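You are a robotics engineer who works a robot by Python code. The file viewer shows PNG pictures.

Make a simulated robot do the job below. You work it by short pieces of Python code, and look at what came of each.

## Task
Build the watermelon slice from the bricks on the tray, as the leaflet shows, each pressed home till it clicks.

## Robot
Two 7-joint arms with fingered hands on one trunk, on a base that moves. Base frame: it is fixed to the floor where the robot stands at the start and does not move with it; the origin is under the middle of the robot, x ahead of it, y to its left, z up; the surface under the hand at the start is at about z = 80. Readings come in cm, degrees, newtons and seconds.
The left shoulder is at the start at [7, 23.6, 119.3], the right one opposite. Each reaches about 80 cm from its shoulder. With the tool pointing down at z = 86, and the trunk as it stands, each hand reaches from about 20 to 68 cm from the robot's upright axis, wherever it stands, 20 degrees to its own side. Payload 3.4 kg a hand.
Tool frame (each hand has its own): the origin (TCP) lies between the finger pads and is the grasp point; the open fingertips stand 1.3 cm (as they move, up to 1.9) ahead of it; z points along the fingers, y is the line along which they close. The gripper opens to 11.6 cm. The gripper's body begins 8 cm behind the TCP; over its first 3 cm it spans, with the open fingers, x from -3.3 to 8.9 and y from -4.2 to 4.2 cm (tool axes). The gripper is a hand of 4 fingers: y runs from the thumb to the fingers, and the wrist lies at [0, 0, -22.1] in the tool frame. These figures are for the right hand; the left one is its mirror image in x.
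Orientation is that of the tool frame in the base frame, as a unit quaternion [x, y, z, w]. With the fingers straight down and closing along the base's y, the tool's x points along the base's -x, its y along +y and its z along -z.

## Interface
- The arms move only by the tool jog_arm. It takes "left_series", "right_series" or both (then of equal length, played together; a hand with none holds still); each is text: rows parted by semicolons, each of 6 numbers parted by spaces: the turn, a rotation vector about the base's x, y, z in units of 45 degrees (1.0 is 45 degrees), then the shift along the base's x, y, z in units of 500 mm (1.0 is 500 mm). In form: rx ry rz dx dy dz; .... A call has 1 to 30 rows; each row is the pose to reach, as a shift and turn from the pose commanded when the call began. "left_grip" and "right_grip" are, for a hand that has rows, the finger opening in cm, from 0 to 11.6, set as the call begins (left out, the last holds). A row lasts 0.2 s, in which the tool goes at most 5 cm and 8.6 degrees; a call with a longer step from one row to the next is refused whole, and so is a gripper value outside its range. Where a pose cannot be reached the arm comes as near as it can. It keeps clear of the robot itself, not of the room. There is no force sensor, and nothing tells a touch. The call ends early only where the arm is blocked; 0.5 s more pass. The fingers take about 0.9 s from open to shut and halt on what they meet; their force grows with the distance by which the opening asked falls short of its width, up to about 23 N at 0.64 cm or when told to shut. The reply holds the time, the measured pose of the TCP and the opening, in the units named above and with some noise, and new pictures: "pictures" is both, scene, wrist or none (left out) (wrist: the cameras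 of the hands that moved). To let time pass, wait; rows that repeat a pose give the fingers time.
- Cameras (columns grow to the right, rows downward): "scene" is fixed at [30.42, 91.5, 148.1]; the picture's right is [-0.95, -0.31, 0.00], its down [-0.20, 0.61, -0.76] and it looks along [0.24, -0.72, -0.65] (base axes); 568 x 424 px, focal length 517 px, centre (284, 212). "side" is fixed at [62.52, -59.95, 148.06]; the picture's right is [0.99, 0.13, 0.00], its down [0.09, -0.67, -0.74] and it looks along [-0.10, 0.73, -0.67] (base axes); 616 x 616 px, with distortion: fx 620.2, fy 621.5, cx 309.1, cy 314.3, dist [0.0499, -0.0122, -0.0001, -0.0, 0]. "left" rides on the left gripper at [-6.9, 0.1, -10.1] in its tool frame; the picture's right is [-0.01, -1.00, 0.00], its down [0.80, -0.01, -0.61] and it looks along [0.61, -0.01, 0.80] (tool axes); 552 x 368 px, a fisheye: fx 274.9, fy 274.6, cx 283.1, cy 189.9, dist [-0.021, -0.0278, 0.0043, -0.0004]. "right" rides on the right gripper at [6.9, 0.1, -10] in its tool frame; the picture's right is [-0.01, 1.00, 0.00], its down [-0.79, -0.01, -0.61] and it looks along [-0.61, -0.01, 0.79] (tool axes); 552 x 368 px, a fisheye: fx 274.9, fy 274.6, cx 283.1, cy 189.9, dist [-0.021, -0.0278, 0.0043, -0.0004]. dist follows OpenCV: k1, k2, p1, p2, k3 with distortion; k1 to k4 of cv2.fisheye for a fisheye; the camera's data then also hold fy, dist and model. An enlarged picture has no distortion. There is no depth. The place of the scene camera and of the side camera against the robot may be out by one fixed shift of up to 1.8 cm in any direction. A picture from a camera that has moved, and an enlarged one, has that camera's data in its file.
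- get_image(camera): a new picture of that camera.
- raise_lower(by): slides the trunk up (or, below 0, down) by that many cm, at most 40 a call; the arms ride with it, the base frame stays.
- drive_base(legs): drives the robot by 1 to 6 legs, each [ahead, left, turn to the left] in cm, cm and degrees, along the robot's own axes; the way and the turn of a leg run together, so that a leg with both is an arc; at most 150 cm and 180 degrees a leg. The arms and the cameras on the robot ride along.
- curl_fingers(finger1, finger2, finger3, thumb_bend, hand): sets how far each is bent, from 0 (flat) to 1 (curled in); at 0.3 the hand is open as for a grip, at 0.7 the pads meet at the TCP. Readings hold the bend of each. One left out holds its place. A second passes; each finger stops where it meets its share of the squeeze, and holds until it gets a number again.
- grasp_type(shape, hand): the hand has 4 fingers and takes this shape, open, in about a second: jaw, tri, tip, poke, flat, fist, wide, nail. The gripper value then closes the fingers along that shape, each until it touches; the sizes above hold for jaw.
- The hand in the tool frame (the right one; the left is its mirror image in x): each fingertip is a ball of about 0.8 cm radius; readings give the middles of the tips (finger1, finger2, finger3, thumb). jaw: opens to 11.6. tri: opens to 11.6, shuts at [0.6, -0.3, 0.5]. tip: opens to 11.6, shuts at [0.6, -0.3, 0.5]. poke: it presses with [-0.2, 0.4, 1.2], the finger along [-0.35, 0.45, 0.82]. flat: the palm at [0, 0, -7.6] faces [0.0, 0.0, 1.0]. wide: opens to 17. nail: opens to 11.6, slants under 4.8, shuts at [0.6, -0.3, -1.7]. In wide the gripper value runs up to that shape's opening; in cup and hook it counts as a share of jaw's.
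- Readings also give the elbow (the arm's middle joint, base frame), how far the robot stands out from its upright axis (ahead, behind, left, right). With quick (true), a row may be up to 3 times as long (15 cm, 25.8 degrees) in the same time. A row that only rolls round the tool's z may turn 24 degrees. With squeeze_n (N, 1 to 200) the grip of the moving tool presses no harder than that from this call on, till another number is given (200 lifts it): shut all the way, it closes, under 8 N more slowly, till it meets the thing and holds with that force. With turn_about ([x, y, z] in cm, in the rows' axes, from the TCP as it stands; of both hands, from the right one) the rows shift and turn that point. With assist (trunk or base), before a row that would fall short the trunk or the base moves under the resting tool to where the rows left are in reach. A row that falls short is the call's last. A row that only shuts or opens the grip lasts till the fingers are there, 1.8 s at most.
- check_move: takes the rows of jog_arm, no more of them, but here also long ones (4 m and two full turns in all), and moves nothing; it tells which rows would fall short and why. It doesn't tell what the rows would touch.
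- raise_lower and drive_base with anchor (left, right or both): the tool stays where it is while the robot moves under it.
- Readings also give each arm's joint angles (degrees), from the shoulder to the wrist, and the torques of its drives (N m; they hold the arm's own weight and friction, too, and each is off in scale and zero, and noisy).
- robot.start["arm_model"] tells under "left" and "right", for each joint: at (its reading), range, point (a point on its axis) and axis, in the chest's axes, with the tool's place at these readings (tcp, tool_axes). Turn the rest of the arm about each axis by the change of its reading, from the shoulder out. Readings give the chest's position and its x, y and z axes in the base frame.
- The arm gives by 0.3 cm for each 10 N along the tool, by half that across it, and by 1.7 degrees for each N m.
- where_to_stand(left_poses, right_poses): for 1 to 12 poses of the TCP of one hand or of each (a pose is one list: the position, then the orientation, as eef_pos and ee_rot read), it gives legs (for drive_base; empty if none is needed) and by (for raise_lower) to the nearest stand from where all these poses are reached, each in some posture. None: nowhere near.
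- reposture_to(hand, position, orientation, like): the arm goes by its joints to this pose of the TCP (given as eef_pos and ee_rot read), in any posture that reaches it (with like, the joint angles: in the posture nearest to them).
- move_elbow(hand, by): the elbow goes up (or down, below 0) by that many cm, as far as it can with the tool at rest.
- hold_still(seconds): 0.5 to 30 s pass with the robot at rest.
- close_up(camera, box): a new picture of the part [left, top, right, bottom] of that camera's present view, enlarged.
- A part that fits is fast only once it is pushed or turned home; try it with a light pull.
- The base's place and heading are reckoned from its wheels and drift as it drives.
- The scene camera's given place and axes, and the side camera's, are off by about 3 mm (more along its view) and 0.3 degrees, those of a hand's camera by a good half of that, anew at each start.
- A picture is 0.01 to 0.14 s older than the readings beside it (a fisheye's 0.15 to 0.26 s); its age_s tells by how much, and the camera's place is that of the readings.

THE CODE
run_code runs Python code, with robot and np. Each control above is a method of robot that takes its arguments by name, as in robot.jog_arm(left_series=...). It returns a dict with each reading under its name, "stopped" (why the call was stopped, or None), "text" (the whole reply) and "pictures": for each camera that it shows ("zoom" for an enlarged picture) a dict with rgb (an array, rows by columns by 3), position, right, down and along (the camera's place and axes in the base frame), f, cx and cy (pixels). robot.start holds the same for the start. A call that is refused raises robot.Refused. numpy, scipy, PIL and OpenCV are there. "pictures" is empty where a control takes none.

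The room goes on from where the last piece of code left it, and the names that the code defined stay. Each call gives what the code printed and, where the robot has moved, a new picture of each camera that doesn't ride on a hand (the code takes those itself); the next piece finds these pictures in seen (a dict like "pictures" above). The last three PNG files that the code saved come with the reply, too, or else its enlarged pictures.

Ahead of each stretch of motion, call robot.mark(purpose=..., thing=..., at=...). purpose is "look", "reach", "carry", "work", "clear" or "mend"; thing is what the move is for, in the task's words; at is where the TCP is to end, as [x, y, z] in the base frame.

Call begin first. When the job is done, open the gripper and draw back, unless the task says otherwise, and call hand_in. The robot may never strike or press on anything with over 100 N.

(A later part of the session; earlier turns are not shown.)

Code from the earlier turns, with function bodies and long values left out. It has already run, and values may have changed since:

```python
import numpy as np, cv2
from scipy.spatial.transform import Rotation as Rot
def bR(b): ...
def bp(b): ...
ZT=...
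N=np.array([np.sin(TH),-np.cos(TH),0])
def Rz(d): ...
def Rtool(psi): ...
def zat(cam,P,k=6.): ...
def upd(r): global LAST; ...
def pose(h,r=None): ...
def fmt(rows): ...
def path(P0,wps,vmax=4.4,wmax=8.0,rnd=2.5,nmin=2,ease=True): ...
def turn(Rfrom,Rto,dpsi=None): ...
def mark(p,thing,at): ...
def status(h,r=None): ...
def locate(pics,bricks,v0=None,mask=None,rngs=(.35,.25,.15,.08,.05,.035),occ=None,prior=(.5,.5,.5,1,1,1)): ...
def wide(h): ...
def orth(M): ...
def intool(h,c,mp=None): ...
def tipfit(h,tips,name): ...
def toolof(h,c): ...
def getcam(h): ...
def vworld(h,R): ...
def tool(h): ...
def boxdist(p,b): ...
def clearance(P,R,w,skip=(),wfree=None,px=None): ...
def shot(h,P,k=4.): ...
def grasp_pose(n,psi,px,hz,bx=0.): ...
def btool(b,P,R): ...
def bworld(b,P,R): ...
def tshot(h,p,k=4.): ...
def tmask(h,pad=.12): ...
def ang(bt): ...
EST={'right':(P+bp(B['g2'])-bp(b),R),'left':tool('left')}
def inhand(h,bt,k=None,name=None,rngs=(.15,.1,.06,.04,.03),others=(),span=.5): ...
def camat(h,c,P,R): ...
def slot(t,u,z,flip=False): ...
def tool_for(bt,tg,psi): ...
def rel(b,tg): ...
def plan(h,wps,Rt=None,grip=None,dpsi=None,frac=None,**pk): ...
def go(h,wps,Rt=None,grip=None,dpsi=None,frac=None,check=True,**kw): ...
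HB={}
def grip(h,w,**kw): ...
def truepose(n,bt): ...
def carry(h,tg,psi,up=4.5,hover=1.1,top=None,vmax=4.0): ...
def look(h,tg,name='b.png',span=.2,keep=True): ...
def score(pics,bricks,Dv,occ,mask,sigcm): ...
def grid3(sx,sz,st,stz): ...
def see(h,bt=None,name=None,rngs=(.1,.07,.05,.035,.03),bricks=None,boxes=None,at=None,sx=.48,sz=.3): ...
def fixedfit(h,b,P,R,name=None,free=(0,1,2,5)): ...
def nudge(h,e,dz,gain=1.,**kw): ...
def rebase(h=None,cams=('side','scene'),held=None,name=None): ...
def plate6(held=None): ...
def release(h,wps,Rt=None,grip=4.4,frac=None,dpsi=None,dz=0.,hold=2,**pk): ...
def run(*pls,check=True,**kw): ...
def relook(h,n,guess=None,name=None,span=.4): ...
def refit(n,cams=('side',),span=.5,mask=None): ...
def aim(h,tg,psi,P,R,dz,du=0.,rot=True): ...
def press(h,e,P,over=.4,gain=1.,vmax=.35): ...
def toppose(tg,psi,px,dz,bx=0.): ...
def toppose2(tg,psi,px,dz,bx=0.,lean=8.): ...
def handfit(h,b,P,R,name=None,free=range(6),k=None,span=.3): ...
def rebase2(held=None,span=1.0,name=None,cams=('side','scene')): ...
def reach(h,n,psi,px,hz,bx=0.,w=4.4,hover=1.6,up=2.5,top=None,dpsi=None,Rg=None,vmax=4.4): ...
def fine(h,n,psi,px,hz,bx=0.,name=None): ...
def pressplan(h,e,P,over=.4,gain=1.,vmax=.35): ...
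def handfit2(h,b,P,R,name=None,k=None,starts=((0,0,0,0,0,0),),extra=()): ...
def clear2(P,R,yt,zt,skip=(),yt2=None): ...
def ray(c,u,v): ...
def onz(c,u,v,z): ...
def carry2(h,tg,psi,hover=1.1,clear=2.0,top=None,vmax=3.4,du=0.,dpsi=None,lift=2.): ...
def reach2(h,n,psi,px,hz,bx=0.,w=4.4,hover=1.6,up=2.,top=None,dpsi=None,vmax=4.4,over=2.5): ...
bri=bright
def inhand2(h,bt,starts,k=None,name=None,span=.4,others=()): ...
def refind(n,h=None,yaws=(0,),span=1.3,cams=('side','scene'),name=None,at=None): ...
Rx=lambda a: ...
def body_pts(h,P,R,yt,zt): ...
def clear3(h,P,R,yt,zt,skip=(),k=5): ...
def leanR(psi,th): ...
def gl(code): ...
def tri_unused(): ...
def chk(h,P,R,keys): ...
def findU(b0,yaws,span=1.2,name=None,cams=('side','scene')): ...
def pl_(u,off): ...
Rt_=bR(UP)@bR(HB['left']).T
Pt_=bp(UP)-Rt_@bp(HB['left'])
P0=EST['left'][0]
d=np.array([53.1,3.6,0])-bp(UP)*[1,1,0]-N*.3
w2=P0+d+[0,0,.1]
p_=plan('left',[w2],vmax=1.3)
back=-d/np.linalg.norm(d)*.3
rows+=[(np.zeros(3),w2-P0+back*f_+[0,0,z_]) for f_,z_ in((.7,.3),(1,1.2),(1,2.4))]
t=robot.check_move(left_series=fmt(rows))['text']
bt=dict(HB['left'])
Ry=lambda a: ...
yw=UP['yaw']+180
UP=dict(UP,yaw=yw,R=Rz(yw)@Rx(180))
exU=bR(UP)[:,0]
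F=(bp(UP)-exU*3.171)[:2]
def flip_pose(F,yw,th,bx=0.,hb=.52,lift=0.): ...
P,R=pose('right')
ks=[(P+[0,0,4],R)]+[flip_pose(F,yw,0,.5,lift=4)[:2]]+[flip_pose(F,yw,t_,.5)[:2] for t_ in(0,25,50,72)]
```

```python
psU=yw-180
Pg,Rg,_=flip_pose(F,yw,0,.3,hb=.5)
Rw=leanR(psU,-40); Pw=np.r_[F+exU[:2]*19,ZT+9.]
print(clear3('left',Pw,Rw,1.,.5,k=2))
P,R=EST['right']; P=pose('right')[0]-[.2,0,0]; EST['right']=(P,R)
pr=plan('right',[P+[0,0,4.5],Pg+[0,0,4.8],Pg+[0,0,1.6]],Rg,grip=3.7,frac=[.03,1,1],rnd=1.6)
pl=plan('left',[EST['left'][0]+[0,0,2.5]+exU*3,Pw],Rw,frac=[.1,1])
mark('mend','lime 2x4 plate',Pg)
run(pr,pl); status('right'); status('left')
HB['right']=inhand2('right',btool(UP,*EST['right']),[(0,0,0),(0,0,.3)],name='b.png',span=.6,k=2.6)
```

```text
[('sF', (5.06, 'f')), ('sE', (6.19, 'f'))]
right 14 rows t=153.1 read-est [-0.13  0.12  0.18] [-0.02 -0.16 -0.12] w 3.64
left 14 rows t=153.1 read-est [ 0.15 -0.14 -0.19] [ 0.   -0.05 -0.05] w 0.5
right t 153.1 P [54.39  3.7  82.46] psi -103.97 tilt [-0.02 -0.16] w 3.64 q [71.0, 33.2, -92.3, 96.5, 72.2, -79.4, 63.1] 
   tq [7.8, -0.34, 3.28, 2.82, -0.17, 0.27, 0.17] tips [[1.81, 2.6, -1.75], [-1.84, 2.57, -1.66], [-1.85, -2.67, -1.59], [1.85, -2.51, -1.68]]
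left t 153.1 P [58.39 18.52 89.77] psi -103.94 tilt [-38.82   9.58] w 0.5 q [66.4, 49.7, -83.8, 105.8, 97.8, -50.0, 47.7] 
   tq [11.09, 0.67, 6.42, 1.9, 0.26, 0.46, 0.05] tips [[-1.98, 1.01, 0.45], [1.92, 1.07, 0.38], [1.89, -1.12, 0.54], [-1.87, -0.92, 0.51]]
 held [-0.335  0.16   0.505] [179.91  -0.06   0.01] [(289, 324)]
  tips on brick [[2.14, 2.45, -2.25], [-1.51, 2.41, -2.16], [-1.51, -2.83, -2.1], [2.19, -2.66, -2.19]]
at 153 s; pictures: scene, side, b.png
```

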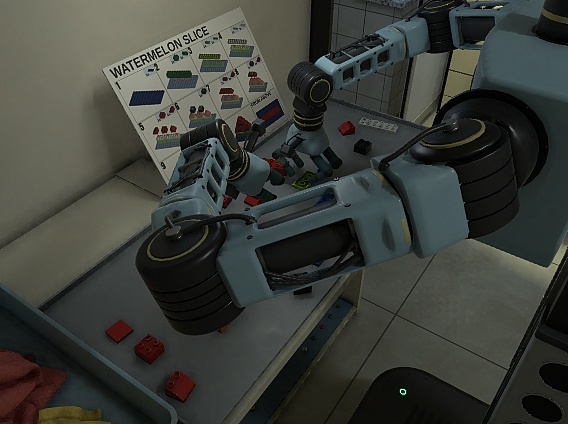

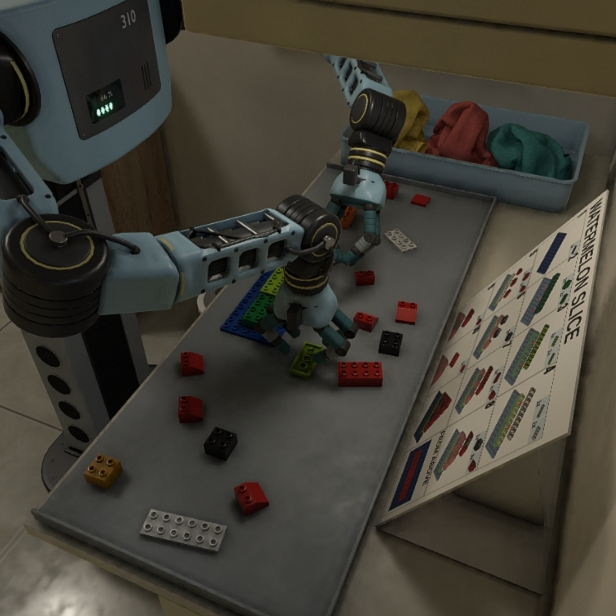

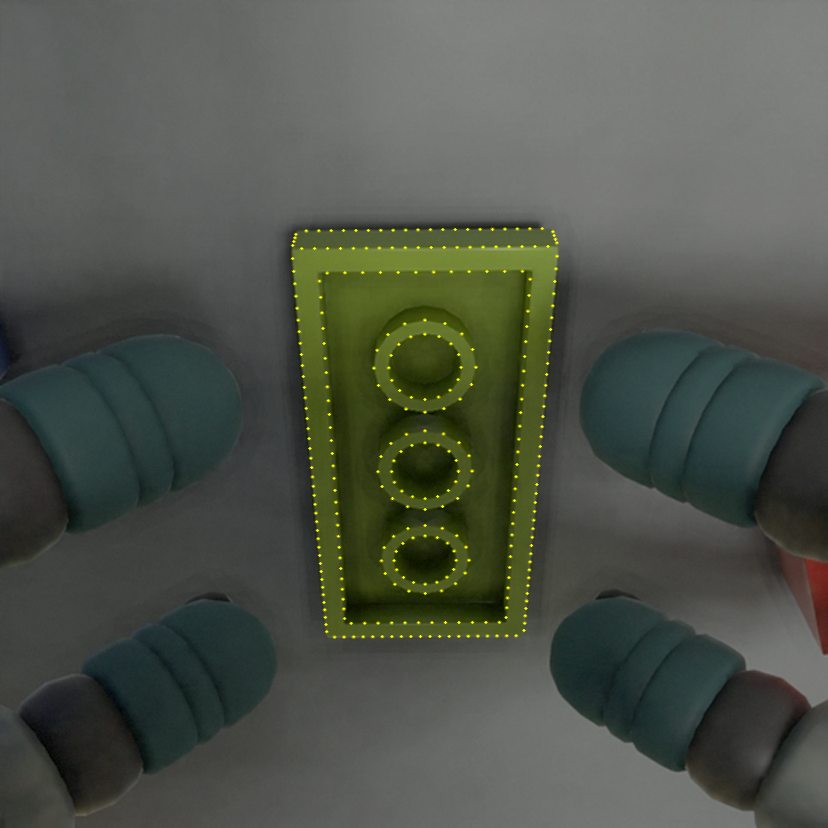

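```python
def truep(b,bt):
    R=bR(b)@bR(bt).T; return bp(b)-R@bp(bt),R
Pt_,Rt_=truep(UP,HB['right']); print(Pt_-EST['right'][0]); EST['right']=(Pt_,EST['right'][1])
Pg,Rg,_=flip_pose(F,yw,0,.3,hb=.42)
go('right',[Pg],Rg,vmax=.8)
HB['right']=inhand2('right',btool(UP,*EST['right']),[(0,0,0)],name='b.png',span=.3,k=2.6)
```

```text
[-0.146  0.072  0.205]
right 4 rows t=154.3 read-est [ 0.18 -0.18 -0.13] [-0.02 -0.16 -0.12] w 3.64
 held [-0.222 -0.051 -1.437] [ 127.2  -127.17    0.05] [(272, 320)]
  tips on brick [[2.03, 2.65, -0.31], [-1.62, 2.62, -0.22], [-1.63, -2.62, -0.16], [2.07, -2.46, -0.25]]
at 154 s; pictures: scene, side, b.png
```

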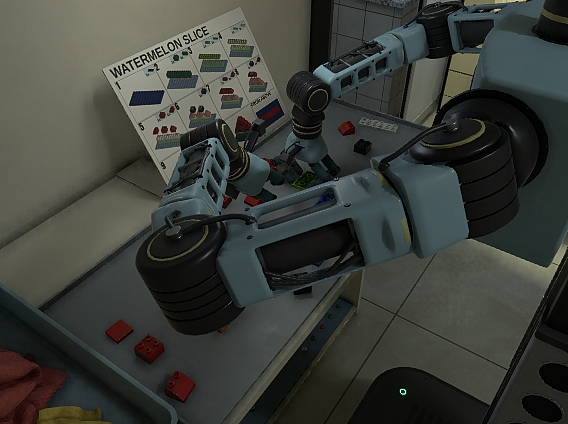

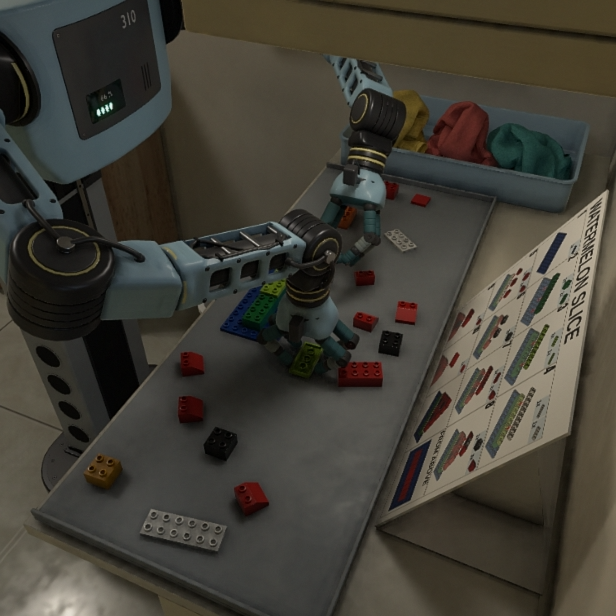

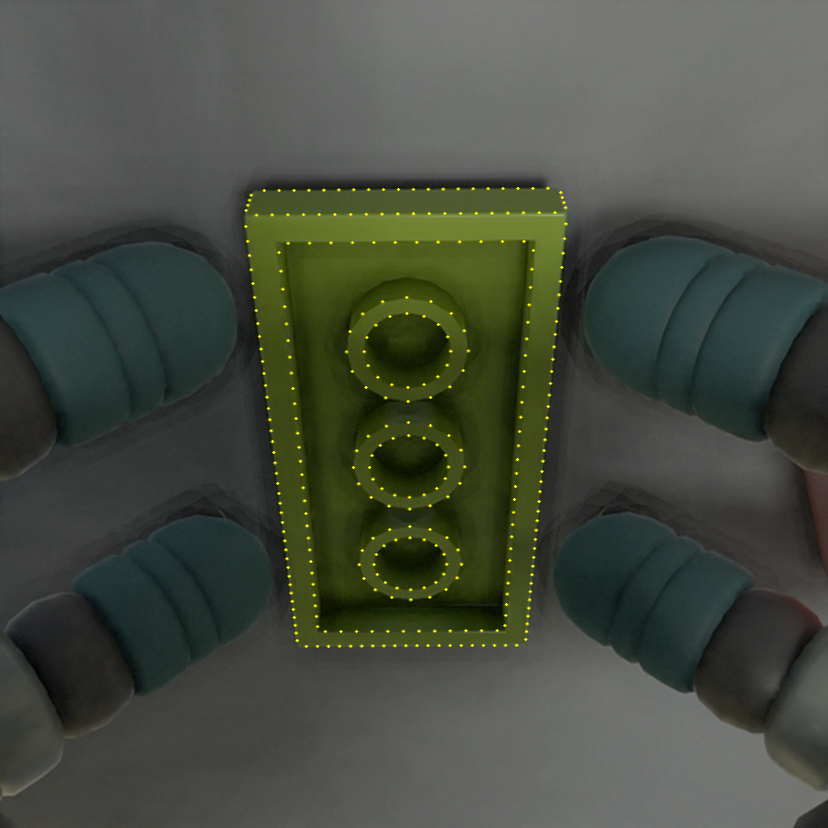

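```python
go('right',[EST['right'][0]],grip=1.2,squeeze_n=5,nmin=6); status('right')
HB['right']=inhand2('right',HB['right'],[(0,0,0),(0,0,.3)],name='b.png',span=.3,k=2.6)
```

```text
right 6 rows t=156.0 read-est [ 0.21 -0.14  0.06] [-0.32  0.04 -0.12] w 1.55
right t 156.0 P [54.73  3.44 80.66] psi -103.97 tilt [-0.32  0.04] w 1.55 q [69.3, 32.1, -92.9, 93.7, 70.9, -77.6, 62.0] 
   tq [6.18, -0.83, 1.71, 1.47, 0.14, 0.13, 0.2] tips [[1.9, 1.39, -1.86], [-1.88, 1.58, -1.8], [-1.91, -1.69, -1.82], [1.87, -1.28, -1.87]]
 held [-0.195 -0.224 -1.329] [131.24 122.96  -0.02] [(189, 197)]
  tips on brick [[1.98, 1.75, -0.53], [-1.8, 1.69, -0.46], [-1.62, -1.57, -0.49], [2.13, -0.92, -0.55]]
at 156 s; pictures: scene, side, b.png
```

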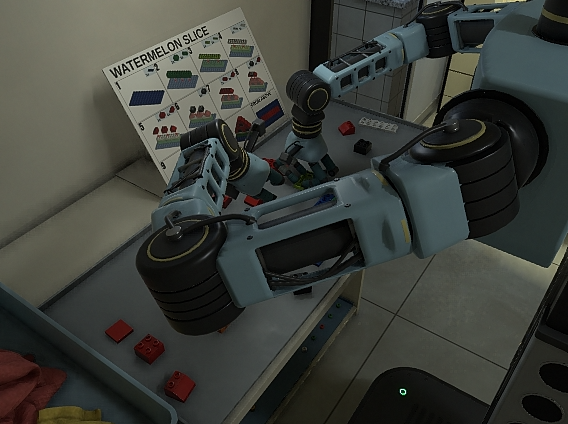

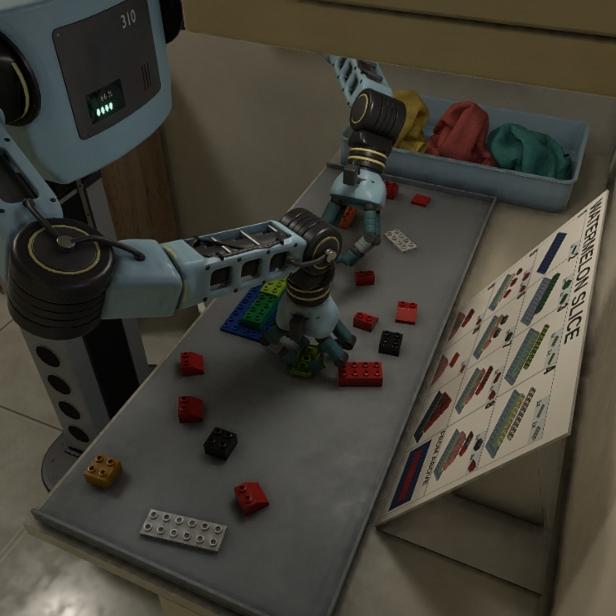

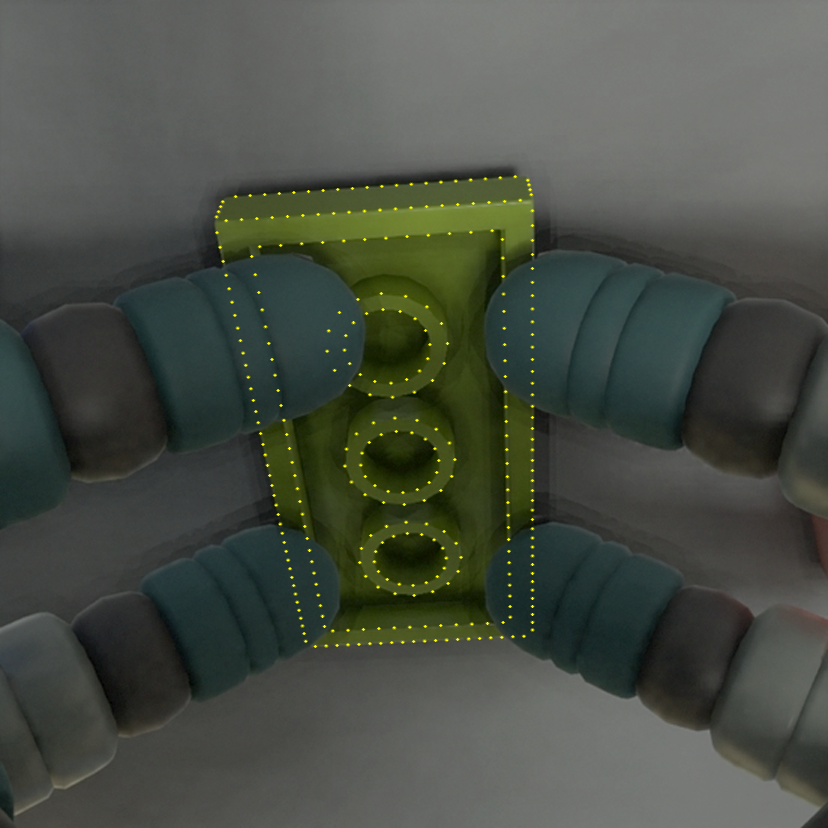

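```python
UP=dict(bworld(HB['right'],*EST['right'])); P0,R0_=EST['right']
piv=bp(UP)+bR(UP)@[-3.171,0,.603]; piv[2]=ZT+.42; axis=R0_[:,1].copy()
def pitched(th,lift=0.):
    sg=1 if (Rot.from_rotvec(axis*.1).as_matrix()@exU)[2]>0 else -1
    Q=Rot.from_rotvec(axis*np.radians(th)*sg).as_matrix()
    Rp=Q@bR(UP); o=piv+Q@(bp(UP)-piv)
    low=min((o+Rp@np.array(q_))[2] for q_ in([-3.171,0,0],[-3.171,0,.603],[-2.857,0,1.023])); low0=min((bp(UP)+bR(UP)@np.array(q_))[2] for q_ in([-3.171,0,0],[-3.171,0,.603],[-2.857,0,1.023]))
    dz=np.array([0,0,low0-low+lift]); return piv+Q@(P0-piv)+dz,Q@R0_
def pitch_rows(th0,th1,n,l0,l1):
    Pa,Ra=EST['right']; v=np.ones(n); v[0]=.6; v[-1]=.5; s=np.cumsum(v)/v.sum(); rows=[]
    for f_ in s:
        Pk,Rk=pitched(th0+(th1-th0)*f_,l0+(l1-l0)*min(1,f_*2)); rows.append((np.radians(turn(Ra,Rk)),Pk-Pa))
    return rows,(Pk,Rk)
rows,end=pitch_rows(0,20,4,0,.25); mark('mend','lime 2x4 plate',end[0])
t=robot.check_move(right_series=fmt(rows))['text']; assert 'every row is in reach' in t,t
upd(robot.jog_arm(right_series=fmt(rows))); EST['right']=end; status('right')
HB['right']=inhand2('right',HB['right'],[(0,0,0),(0,0,.3),(0,0,.6,0,-10,0),(0,0,.6,0,10,0)],name='b.png',span=.3,k=2.6)
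bri(zat('side',bp(UP),8)).save('a.png')
```

```text
right t 157.3 P [54.81  3.72 81.6 ] psi -103.80 tilt [19.4  -5.14] w 1.15 q [64.1, 44.0, -86.6, 97.7, 82.6, -62.2, 48.4] 
   tq [8.24, 1.3, 3.15, 3.23, 0.04, 0.54, 0.19] tips [[1.87, 1.31, -1.8], [-1.9, 1.39, -1.82], [-1.83, -1.41, -1.65], [1.94, -1.36, -1.68]]
 held [-0.415 -0.514 -0.563] [  0.38 159.44  -0.09] [(187, 197)]
  tips on brick [[1.7, 1.83, -1.96], [-1.84, 1.9, -0.65], [-1.7, -0.9, -0.52], [1.82, -0.83, -1.87]]
at 157 s; pictures: scene, side, b.png, a.png
```

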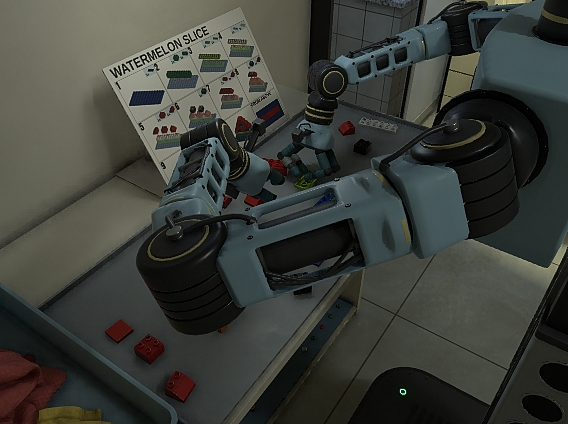

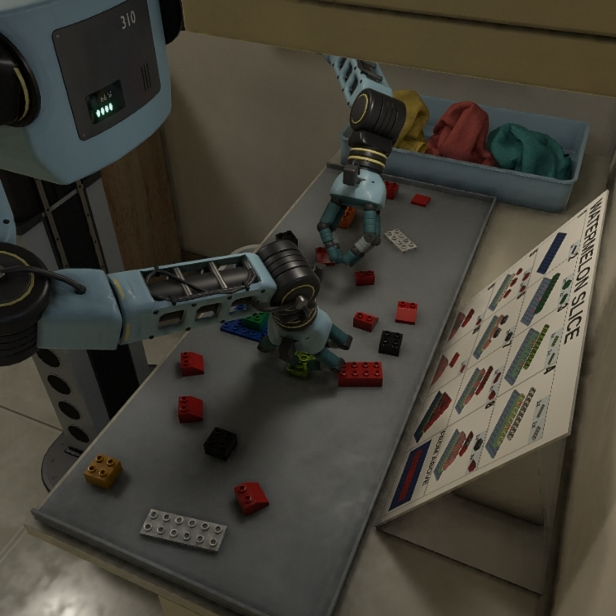

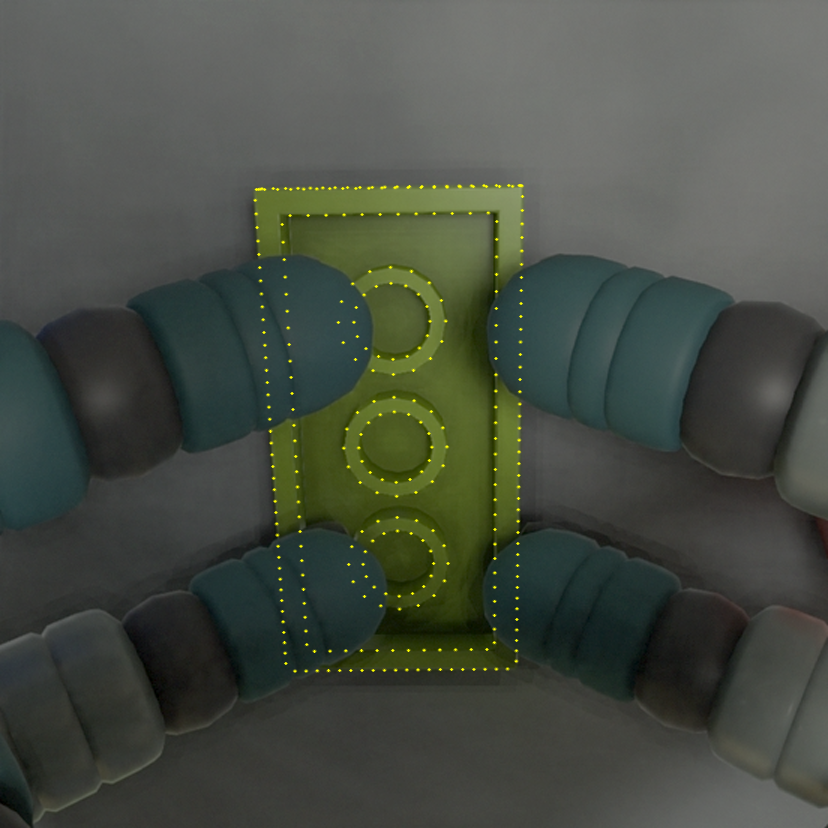

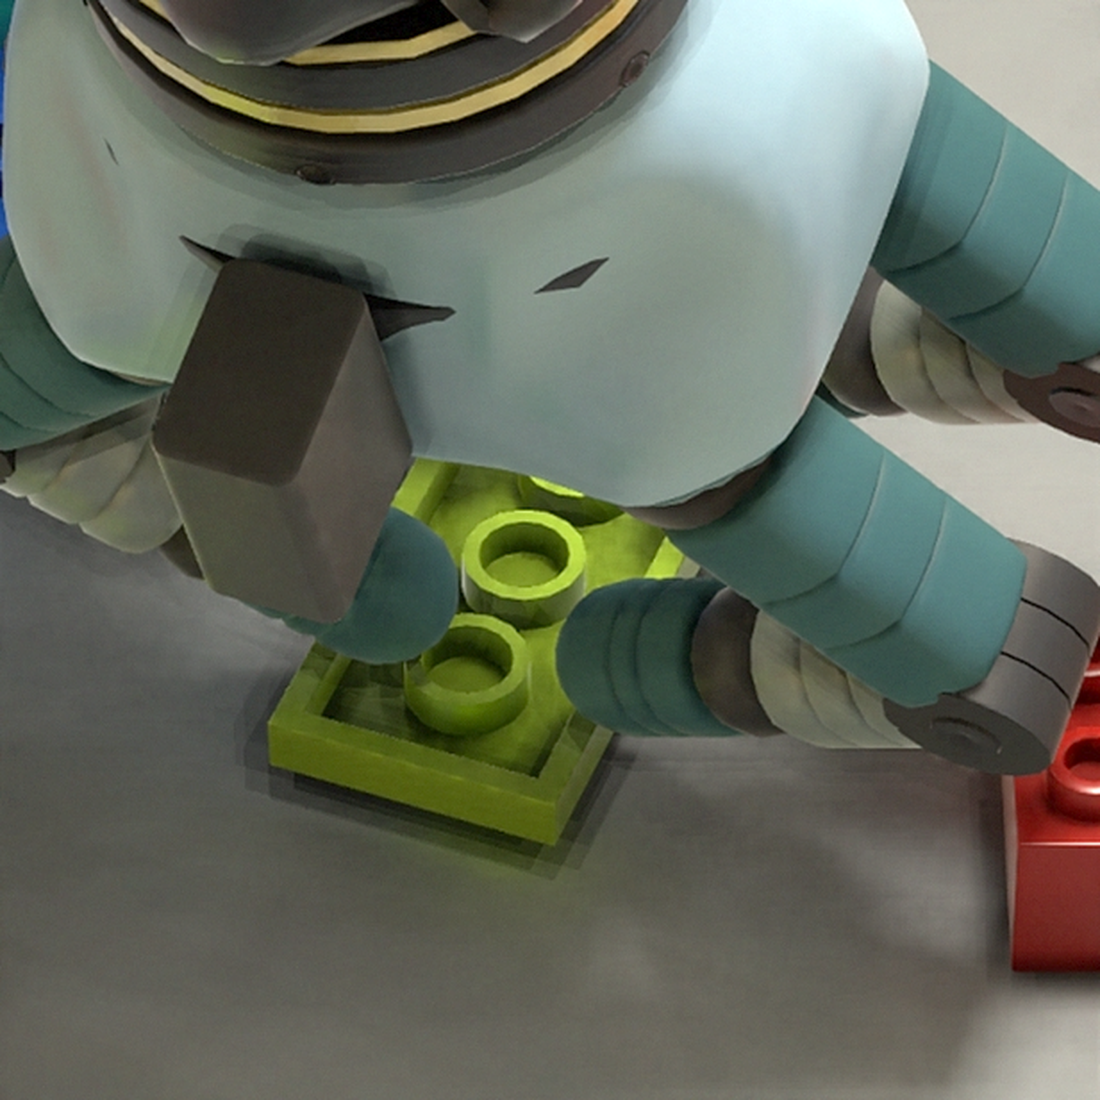

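```python
Pg,Rg,_=flip_pose(F,yw,0,.3,hb=.42); P=EST['right'][0]
mark('mend','lime 2x4 plate',Pg+[0,0,1.6])
go('right',[P+[0,0,1.1],Pg+[0,0,1.9]-N*.4],Rg,frac=[.1,1],vmax=.8,rnd=.3); status('right')
UP=findU(UP,(yw,yw+4,yw-4),name='a.png',span=.9); yw=UP['yaw']; exU=bR(UP)[:,0]; F=(bp(UP)-exU*3.171)[:2]
HB['right']=inhand2('right',btool(UP,*EST['right']),[(0,0,0),(0,0,.3)],name='b.png',span=.5,k=2.6)
```

```text
right 5 rows t=158.7 read-est [ 0.31  0.   -0.07] [ 0.14 -0.18  0.04] w 1.15
right t 158.7 P [54.44  3.69 82.43] psi -103.81 tilt [ 0.14 -0.18] w 1.15 q [71.0, 33.4, -92.3, 96.8, 72.2, -79.1, 63.2] 
   tq [8.38, -0.54, 3.26, 1.6, -0.29, 0.16, 0.11] tips [[1.95, 1.42, -1.83], [-1.9, 1.39, -1.82], [-1.83, -1.41, -1.65], [1.94, -1.36, -1.68]]
[54.028  3.262 81.981] 76.43202246100633 [(209, 212), (139, 162)]
 held [-0.448 -0.163  0.341] [  0.31 178.71  -0.31] [(195, 215)]
  tips on brick [[2.34, 1.6, -2.22], [-1.51, 1.56, -2.12], [-1.42, -1.25, -1.96], [2.35, -1.18, -2.08]]
at 159 s; pictures: scene, side, a.png, b.png
```

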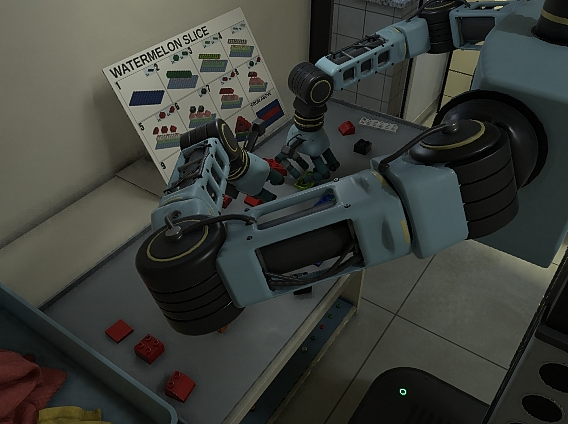

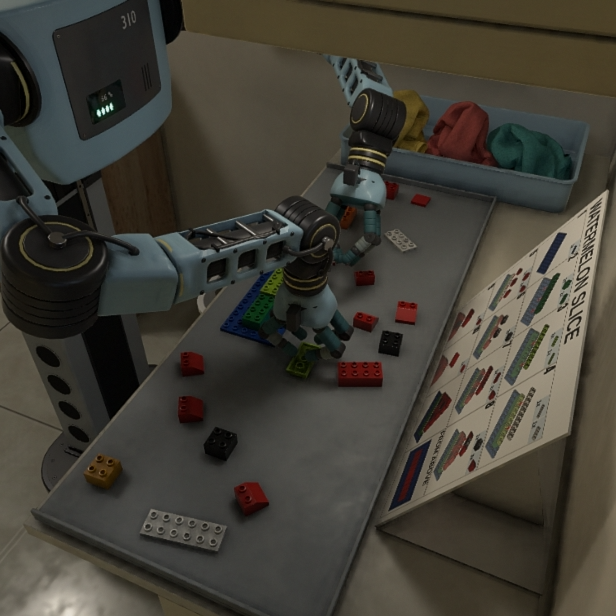

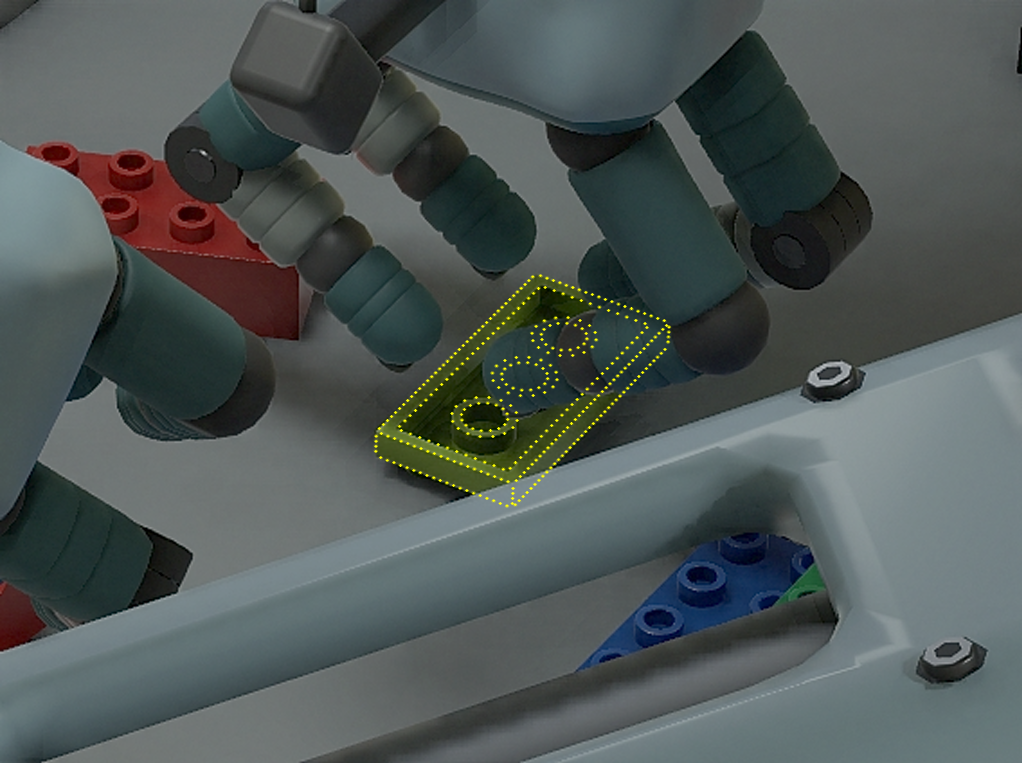

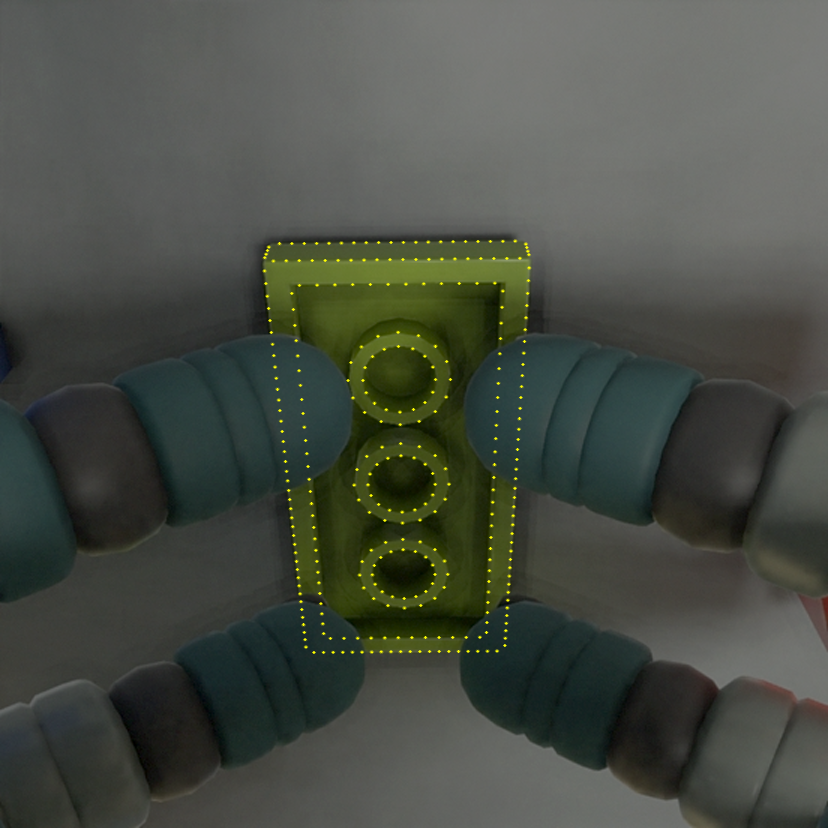

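```python
Pt_,Rt_=truep(UP,HB['right']); print(Pt_-EST['right'][0]); EST['right']=(Pt_,EST['right'][1])
Pg,Rg,_=flip_pose(F,yw,0,.3,hb=.42)
go('right',[Pg],Rg,grip=3.3,vmax=.5,squeeze_n=200)
HB['right']=inhand2('right',btool(UP,*EST['right']),[(0,0,0)],span=.3,k=2.6)
assert -1.5<HB['right']['z']<-1.25 and abs(HB['right']['y'])<.25
go('right',[EST['right'][0]],grip=1.75,nmin=4); status('right')
HB['right']=inhand2('right',HB['right'],[(0,0,0),(0,0,.3)],name='b.png',span=.3,k=2.6)
```

```text
[ 0.159 -0.038 -0.17 ]
right 5 rows t=160.0 read-est [ 0.1  -0.13 -0.  ] [ 0.23 -0.11 -0.24] w 3.31
 held [-0.203  0.055 -1.306] [-127.12  127.26   -0.04] [(253, 302)]
  tips on brick [[2.17, 2.36, -0.36], [-1.66, 2.28, -0.34], [-1.68, -2.48, -0.37], [2.12, -2.58, -0.38]]
right 4 rows t=161.7 read-est [ 0.13 -0.09  0.21] [ 0.23 -0.11 -0.24] w 1.86
right t 161.7 P [54.23  3.46 80.81] psi -103.81 tilt [ 0.23 -0.11] w 1.86 q [69.4, 33.2, -93.0, 95.5, 70.9, -77.5, 62.6] 
   tq [7.59, -1.06, 2.74, 1.98, 0.02, 0.22, 0.03] tips [[1.9, 1.62, -1.8], [-1.91, 1.71, -1.76], [-1.89, -1.58, -1.83], [1.9, -1.68, -1.75]]
 held [-0.228 -0.398 -1.246] [178.84  -0.62   0.67] [(202, 205)]
  tips on brick [[2.11, 2.04, -0.53], [-1.7, 2.11, -0.46], [-1.66, -1.18, -0.6], [2.13, -1.26, -0.55]]
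at 162 s; pictures: scene, side, b.png
```

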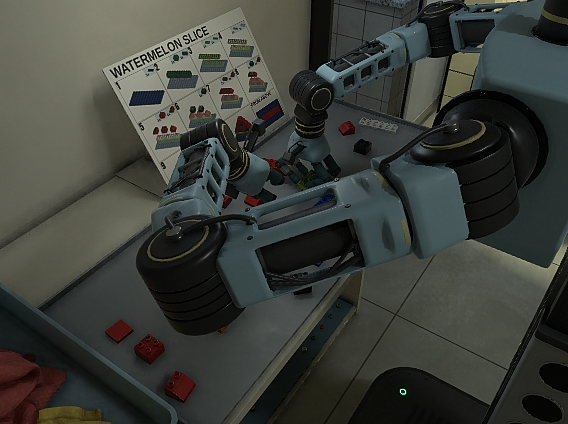

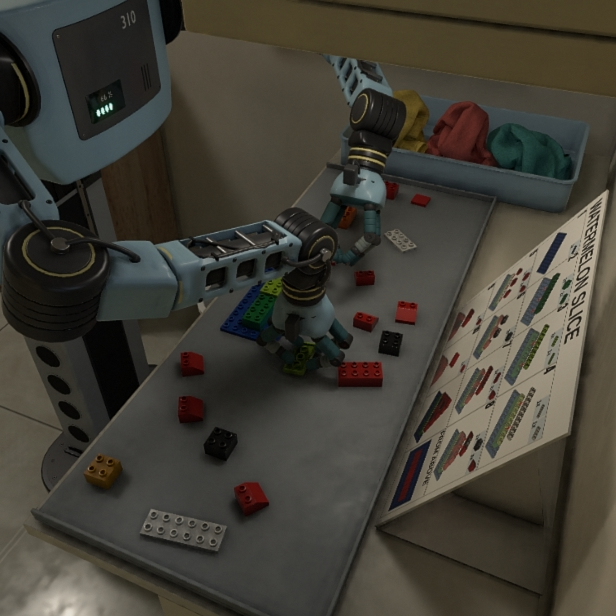

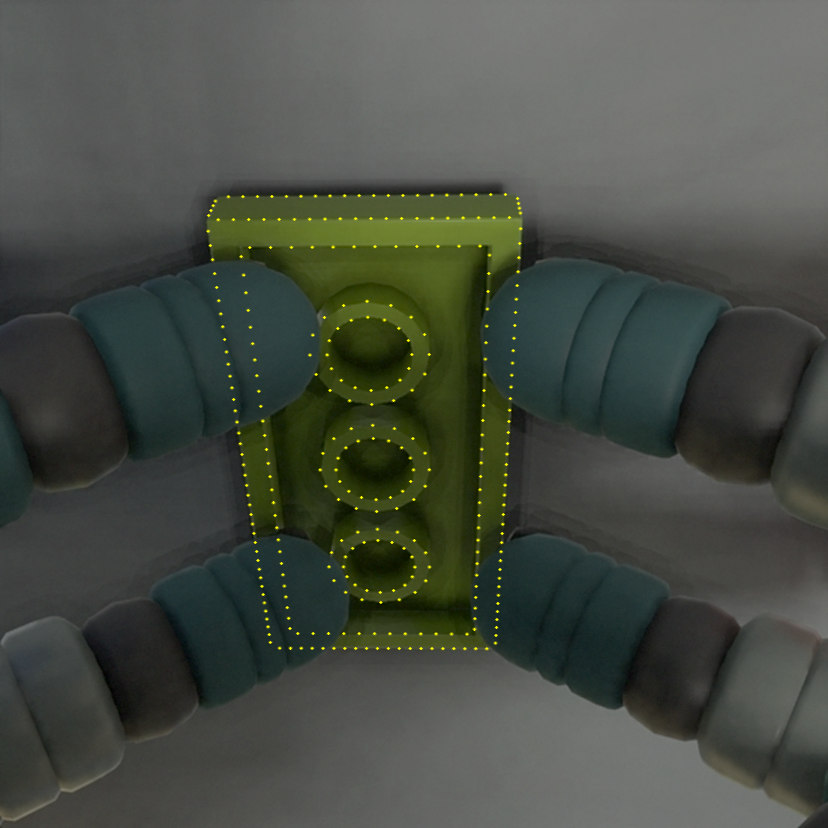

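```python
P=EST['right'][0]; mark('mend','lime 2x4 plate',P)
go('right',[P+[0,0,1.0]],vmax=.6,ease=False)
bt=dict(HB['right']); bt['z']+=.8
HB['right']=inhand2('right',bt,[(0,0,0),(0,0,-.4)],span=.4,k=2.6)
UP=findU(UP,(yw,yw+3,yw-3),name='a.png',span=.9); yw=UP['yaw']; exU=bR(UP)[:,0]; F=(bp(UP)-exU*3.171)[:2]
Pt_,Rt_=truep(UP,HB['right']); print(Pt_-EST['right'][0]); EST['right']=(Pt_,EST['right'][1])
Pg,Rg,_=flip_pose(F,yw,0,.3,hb=-.2); Pg=Pg+Rg@[0,-.25,0]
p_=release('right',[Pg],Rg,grip=3.9,hold=2,vmax=.5); run(p_); status('right')
HB['right']=inhand2('right',btool(UP,*EST['right']),[(0,0,0),(0,0,.2)],name='b.png',span=.3,k=2.6)
```

```text
right 2 rows t=162.7 read-est [0.11 0.04 0.04] [ 0.14 -0.18 -0.24] w 1.78
 held [-0.249 -0.351 -0.484] [-126.55  127.39   -0.26] [(211, 232)]
  tips on brick [[2.13, 1.98, -1.34], [-1.68, 2.05, -1.27], [-1.62, -1.41, -1.23], [2.17, -1.35, -1.2]]
[53.623  3.346 81.981] 76.68825033145968 [(209, 215), (141, 169)]
[-0.073 -0.046 -0.101]
right 7 rows t=164.9 read-est [ 0.18 -0.01  0.12] [ 0.07 -0.09 -0.01] w 3.85
right t 164.9 P [53.63  3.69 80.1 ] psi -103.32 tilt [ 0.07 -0.09] w 3.85 q [68.5, 33.5, -93.3, 96.4, 69.9, -77.1, 63.0] 
   tq [7.74, 0.3, 3.06, 2.74, -0.08, 0.25, 0.22] tips [[1.96, 2.6, -1.59], [-1.82, 2.62, -1.6], [-1.88, -2.58, -1.64], [1.81, -2.66, -1.63]]
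 held [-0.261  0.16  -1.832] [ -0.17 179.93  -0.  ] [(275, 315)]
  tips on brick [[2.23, 2.44, 0.24], [-1.55, 2.46, 0.23], [-1.62, -2.74, 0.19], [2.07, -2.82, 0.2]]
at 165 s; pictures: scene, side, a.png, b.png
```

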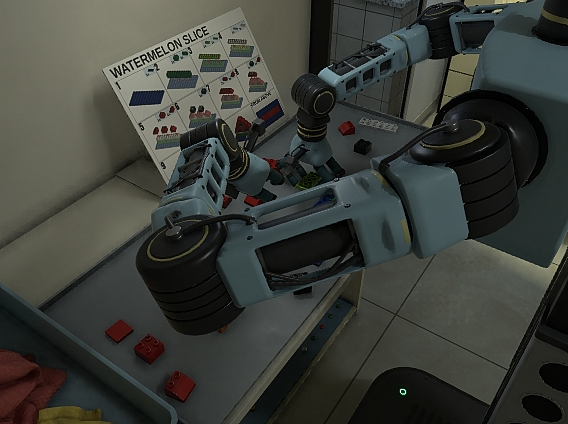

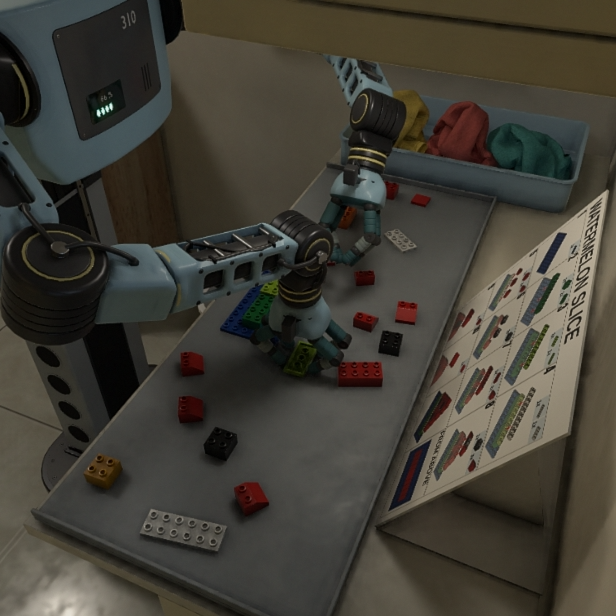

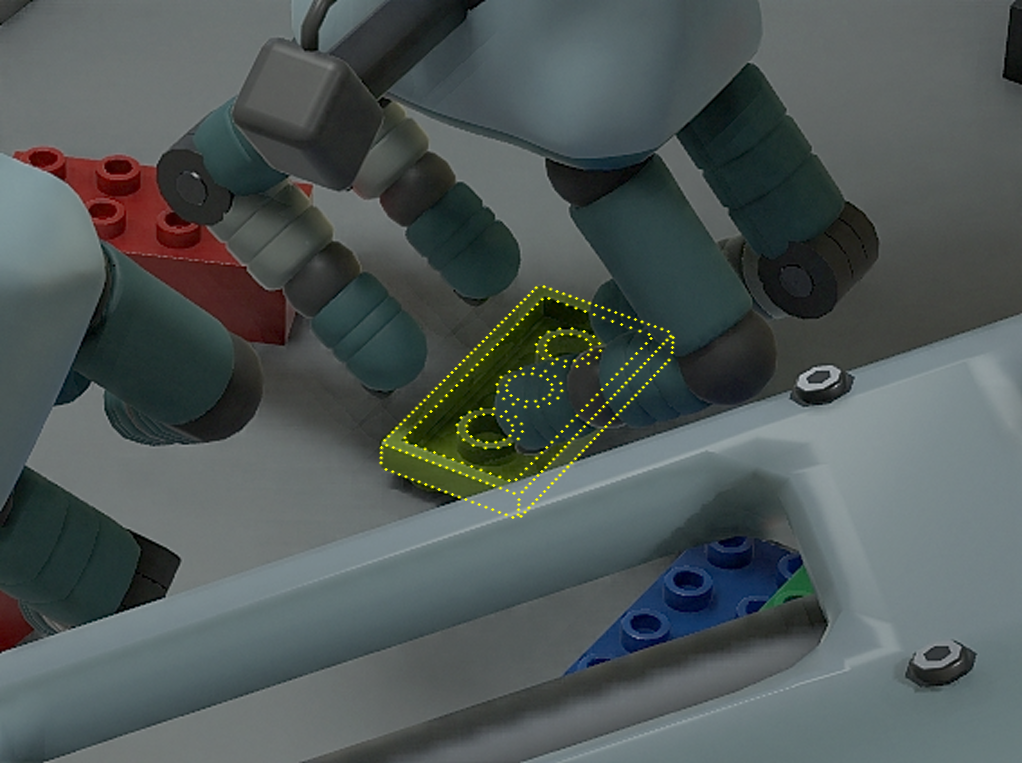

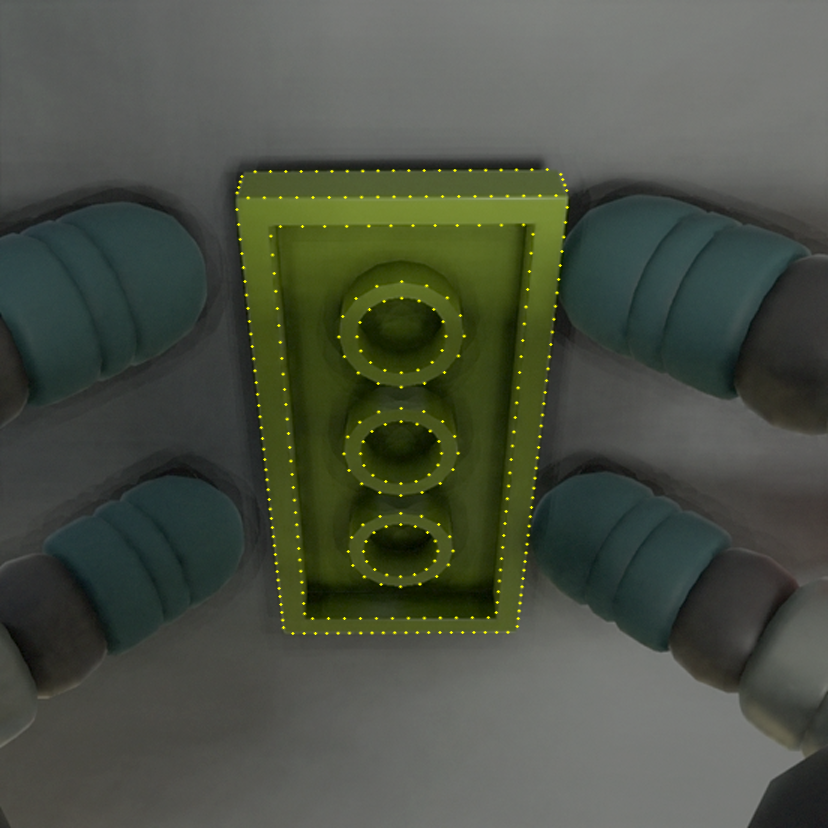

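```python
grip('right',2.8); 
HB['right']=inhand2('right',HB['right'],[(0,0,0)],name='a.png',span=.3,k=2.6)
print((pose('right')[0]-EST['right'][0]).round(2))
```

```text
right grip 2.8 -> 2.91 t 165.8 [[1.91, 2.35, -1.68], [-1.97, 2.29, -1.69], [-1.92, -2.21, -1.79], [1.96, -2.28, -1.8]]
 held [-0.288  0.039 -1.887] [126.84 127.61   0.01] [(244, 289)]
  tips on brick [[2.21, 2.3, 0.21], [-1.67, 2.26, 0.2], [-1.65, -2.24, 0.1], [2.23, -2.33, 0.08]]
[0.17 0.04 0.07]
at 166 s; pictures: scene, side, a.png
```

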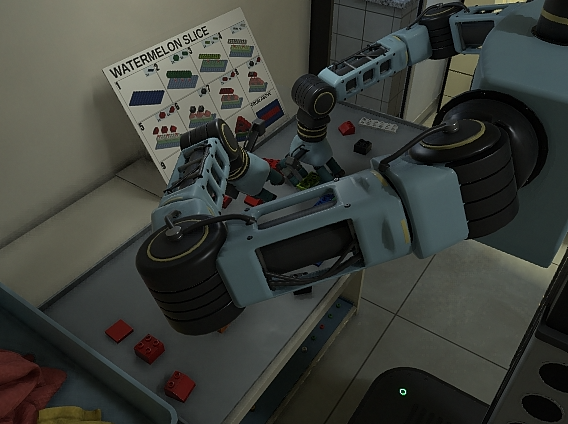

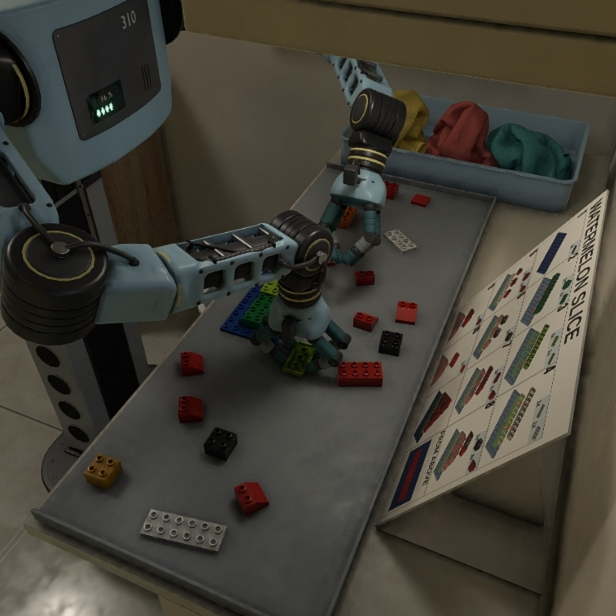

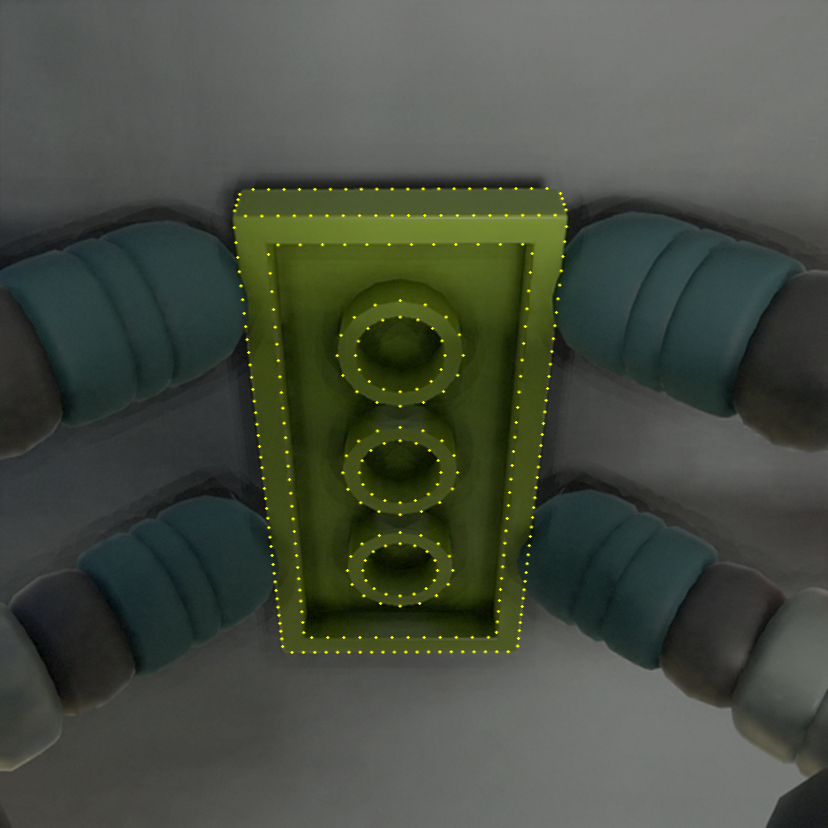

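```python
grip('right',2.45)
HB['right']=inhand2('right',HB['right'],[(0,0,0)],span=.3,k=2.6)
UP=dict(bworld(HB['right'],*EST['right'])); P0,R0_=EST['right']
piv=bp(UP)+bR(UP)@[-3.171,0,.603]; axis=R0_[:,1].copy()
rows,end=pitch_rows(0,20,4,0,.45); mark('mend','lime 2x4 plate',end[0])
print([ (p_[2]-ZT).round(2) for p_,r_,n_ in body_pts('right',*end,2.1,-1.78)][::6][:4])
t=robot.check_move(right_series=fmt(rows))['text']; assert 'every row is in reach' in t,t
upd(robot.jog_arm(right_series=fmt(rows))); EST['right']=end; status('right')
HB['right']=inhand2('right',HB['right'],[(0,0,0),(0,0,.3),(0,0,.8,0,-18,0),(0,0,.8,0,18,0)],name='b.png',span=.3,k=2.6)
bri(zat('side',bp(UP),8)).save('a.png')
```

```text
right grip 2.45 -> 2.27 t 166.8 [[1.88, 1.71, -2.04], [-1.93, 1.69, -1.94], [-1.94, -1.73, -1.89], [1.82, -1.79, -1.89]]
 held [-0.342 -0.068 -1.513] [  1.47 179.73  -0.06] [(201, 217)]
  tips on brick [[2.19, 1.81, -0.54], [-1.62, 1.73, -0.42], [-1.57, -1.69, -0.37], [2.19, -1.69, -0.39]]
[np.float64(2.92), np.float64(2.92), np.float64(1.62), np.float64(1.62)]
right t 168.1 P [53.56  3.63 81.74] psi -103.16 tilt [19.3  -4.68] w 2.34 q [63.7, 45.6, -86.9, 100.5, 81.8, -62.3, 49.2] 
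   tq [6.82, 1.36, 3.67, 3.13, 0.09, 0.49, 0.25] tips [[1.84, 1.96, -1.79], [-1.84, 1.99, -1.73], [-1.88, -1.98, -1.72], [1.92, -1.87, -1.63]]
 held [-0.262 -0.027 -0.52 ] [  1.04 160.49   0.14] [(230, 253)]
  tips on brick [[1.53, 2.01, -1.9], [-1.92, 1.99, -0.61], [-1.9, -1.98, -0.59], [1.71, -1.82, -1.78]]
at 168 s; pictures: scene, side, b.png, a.png
```

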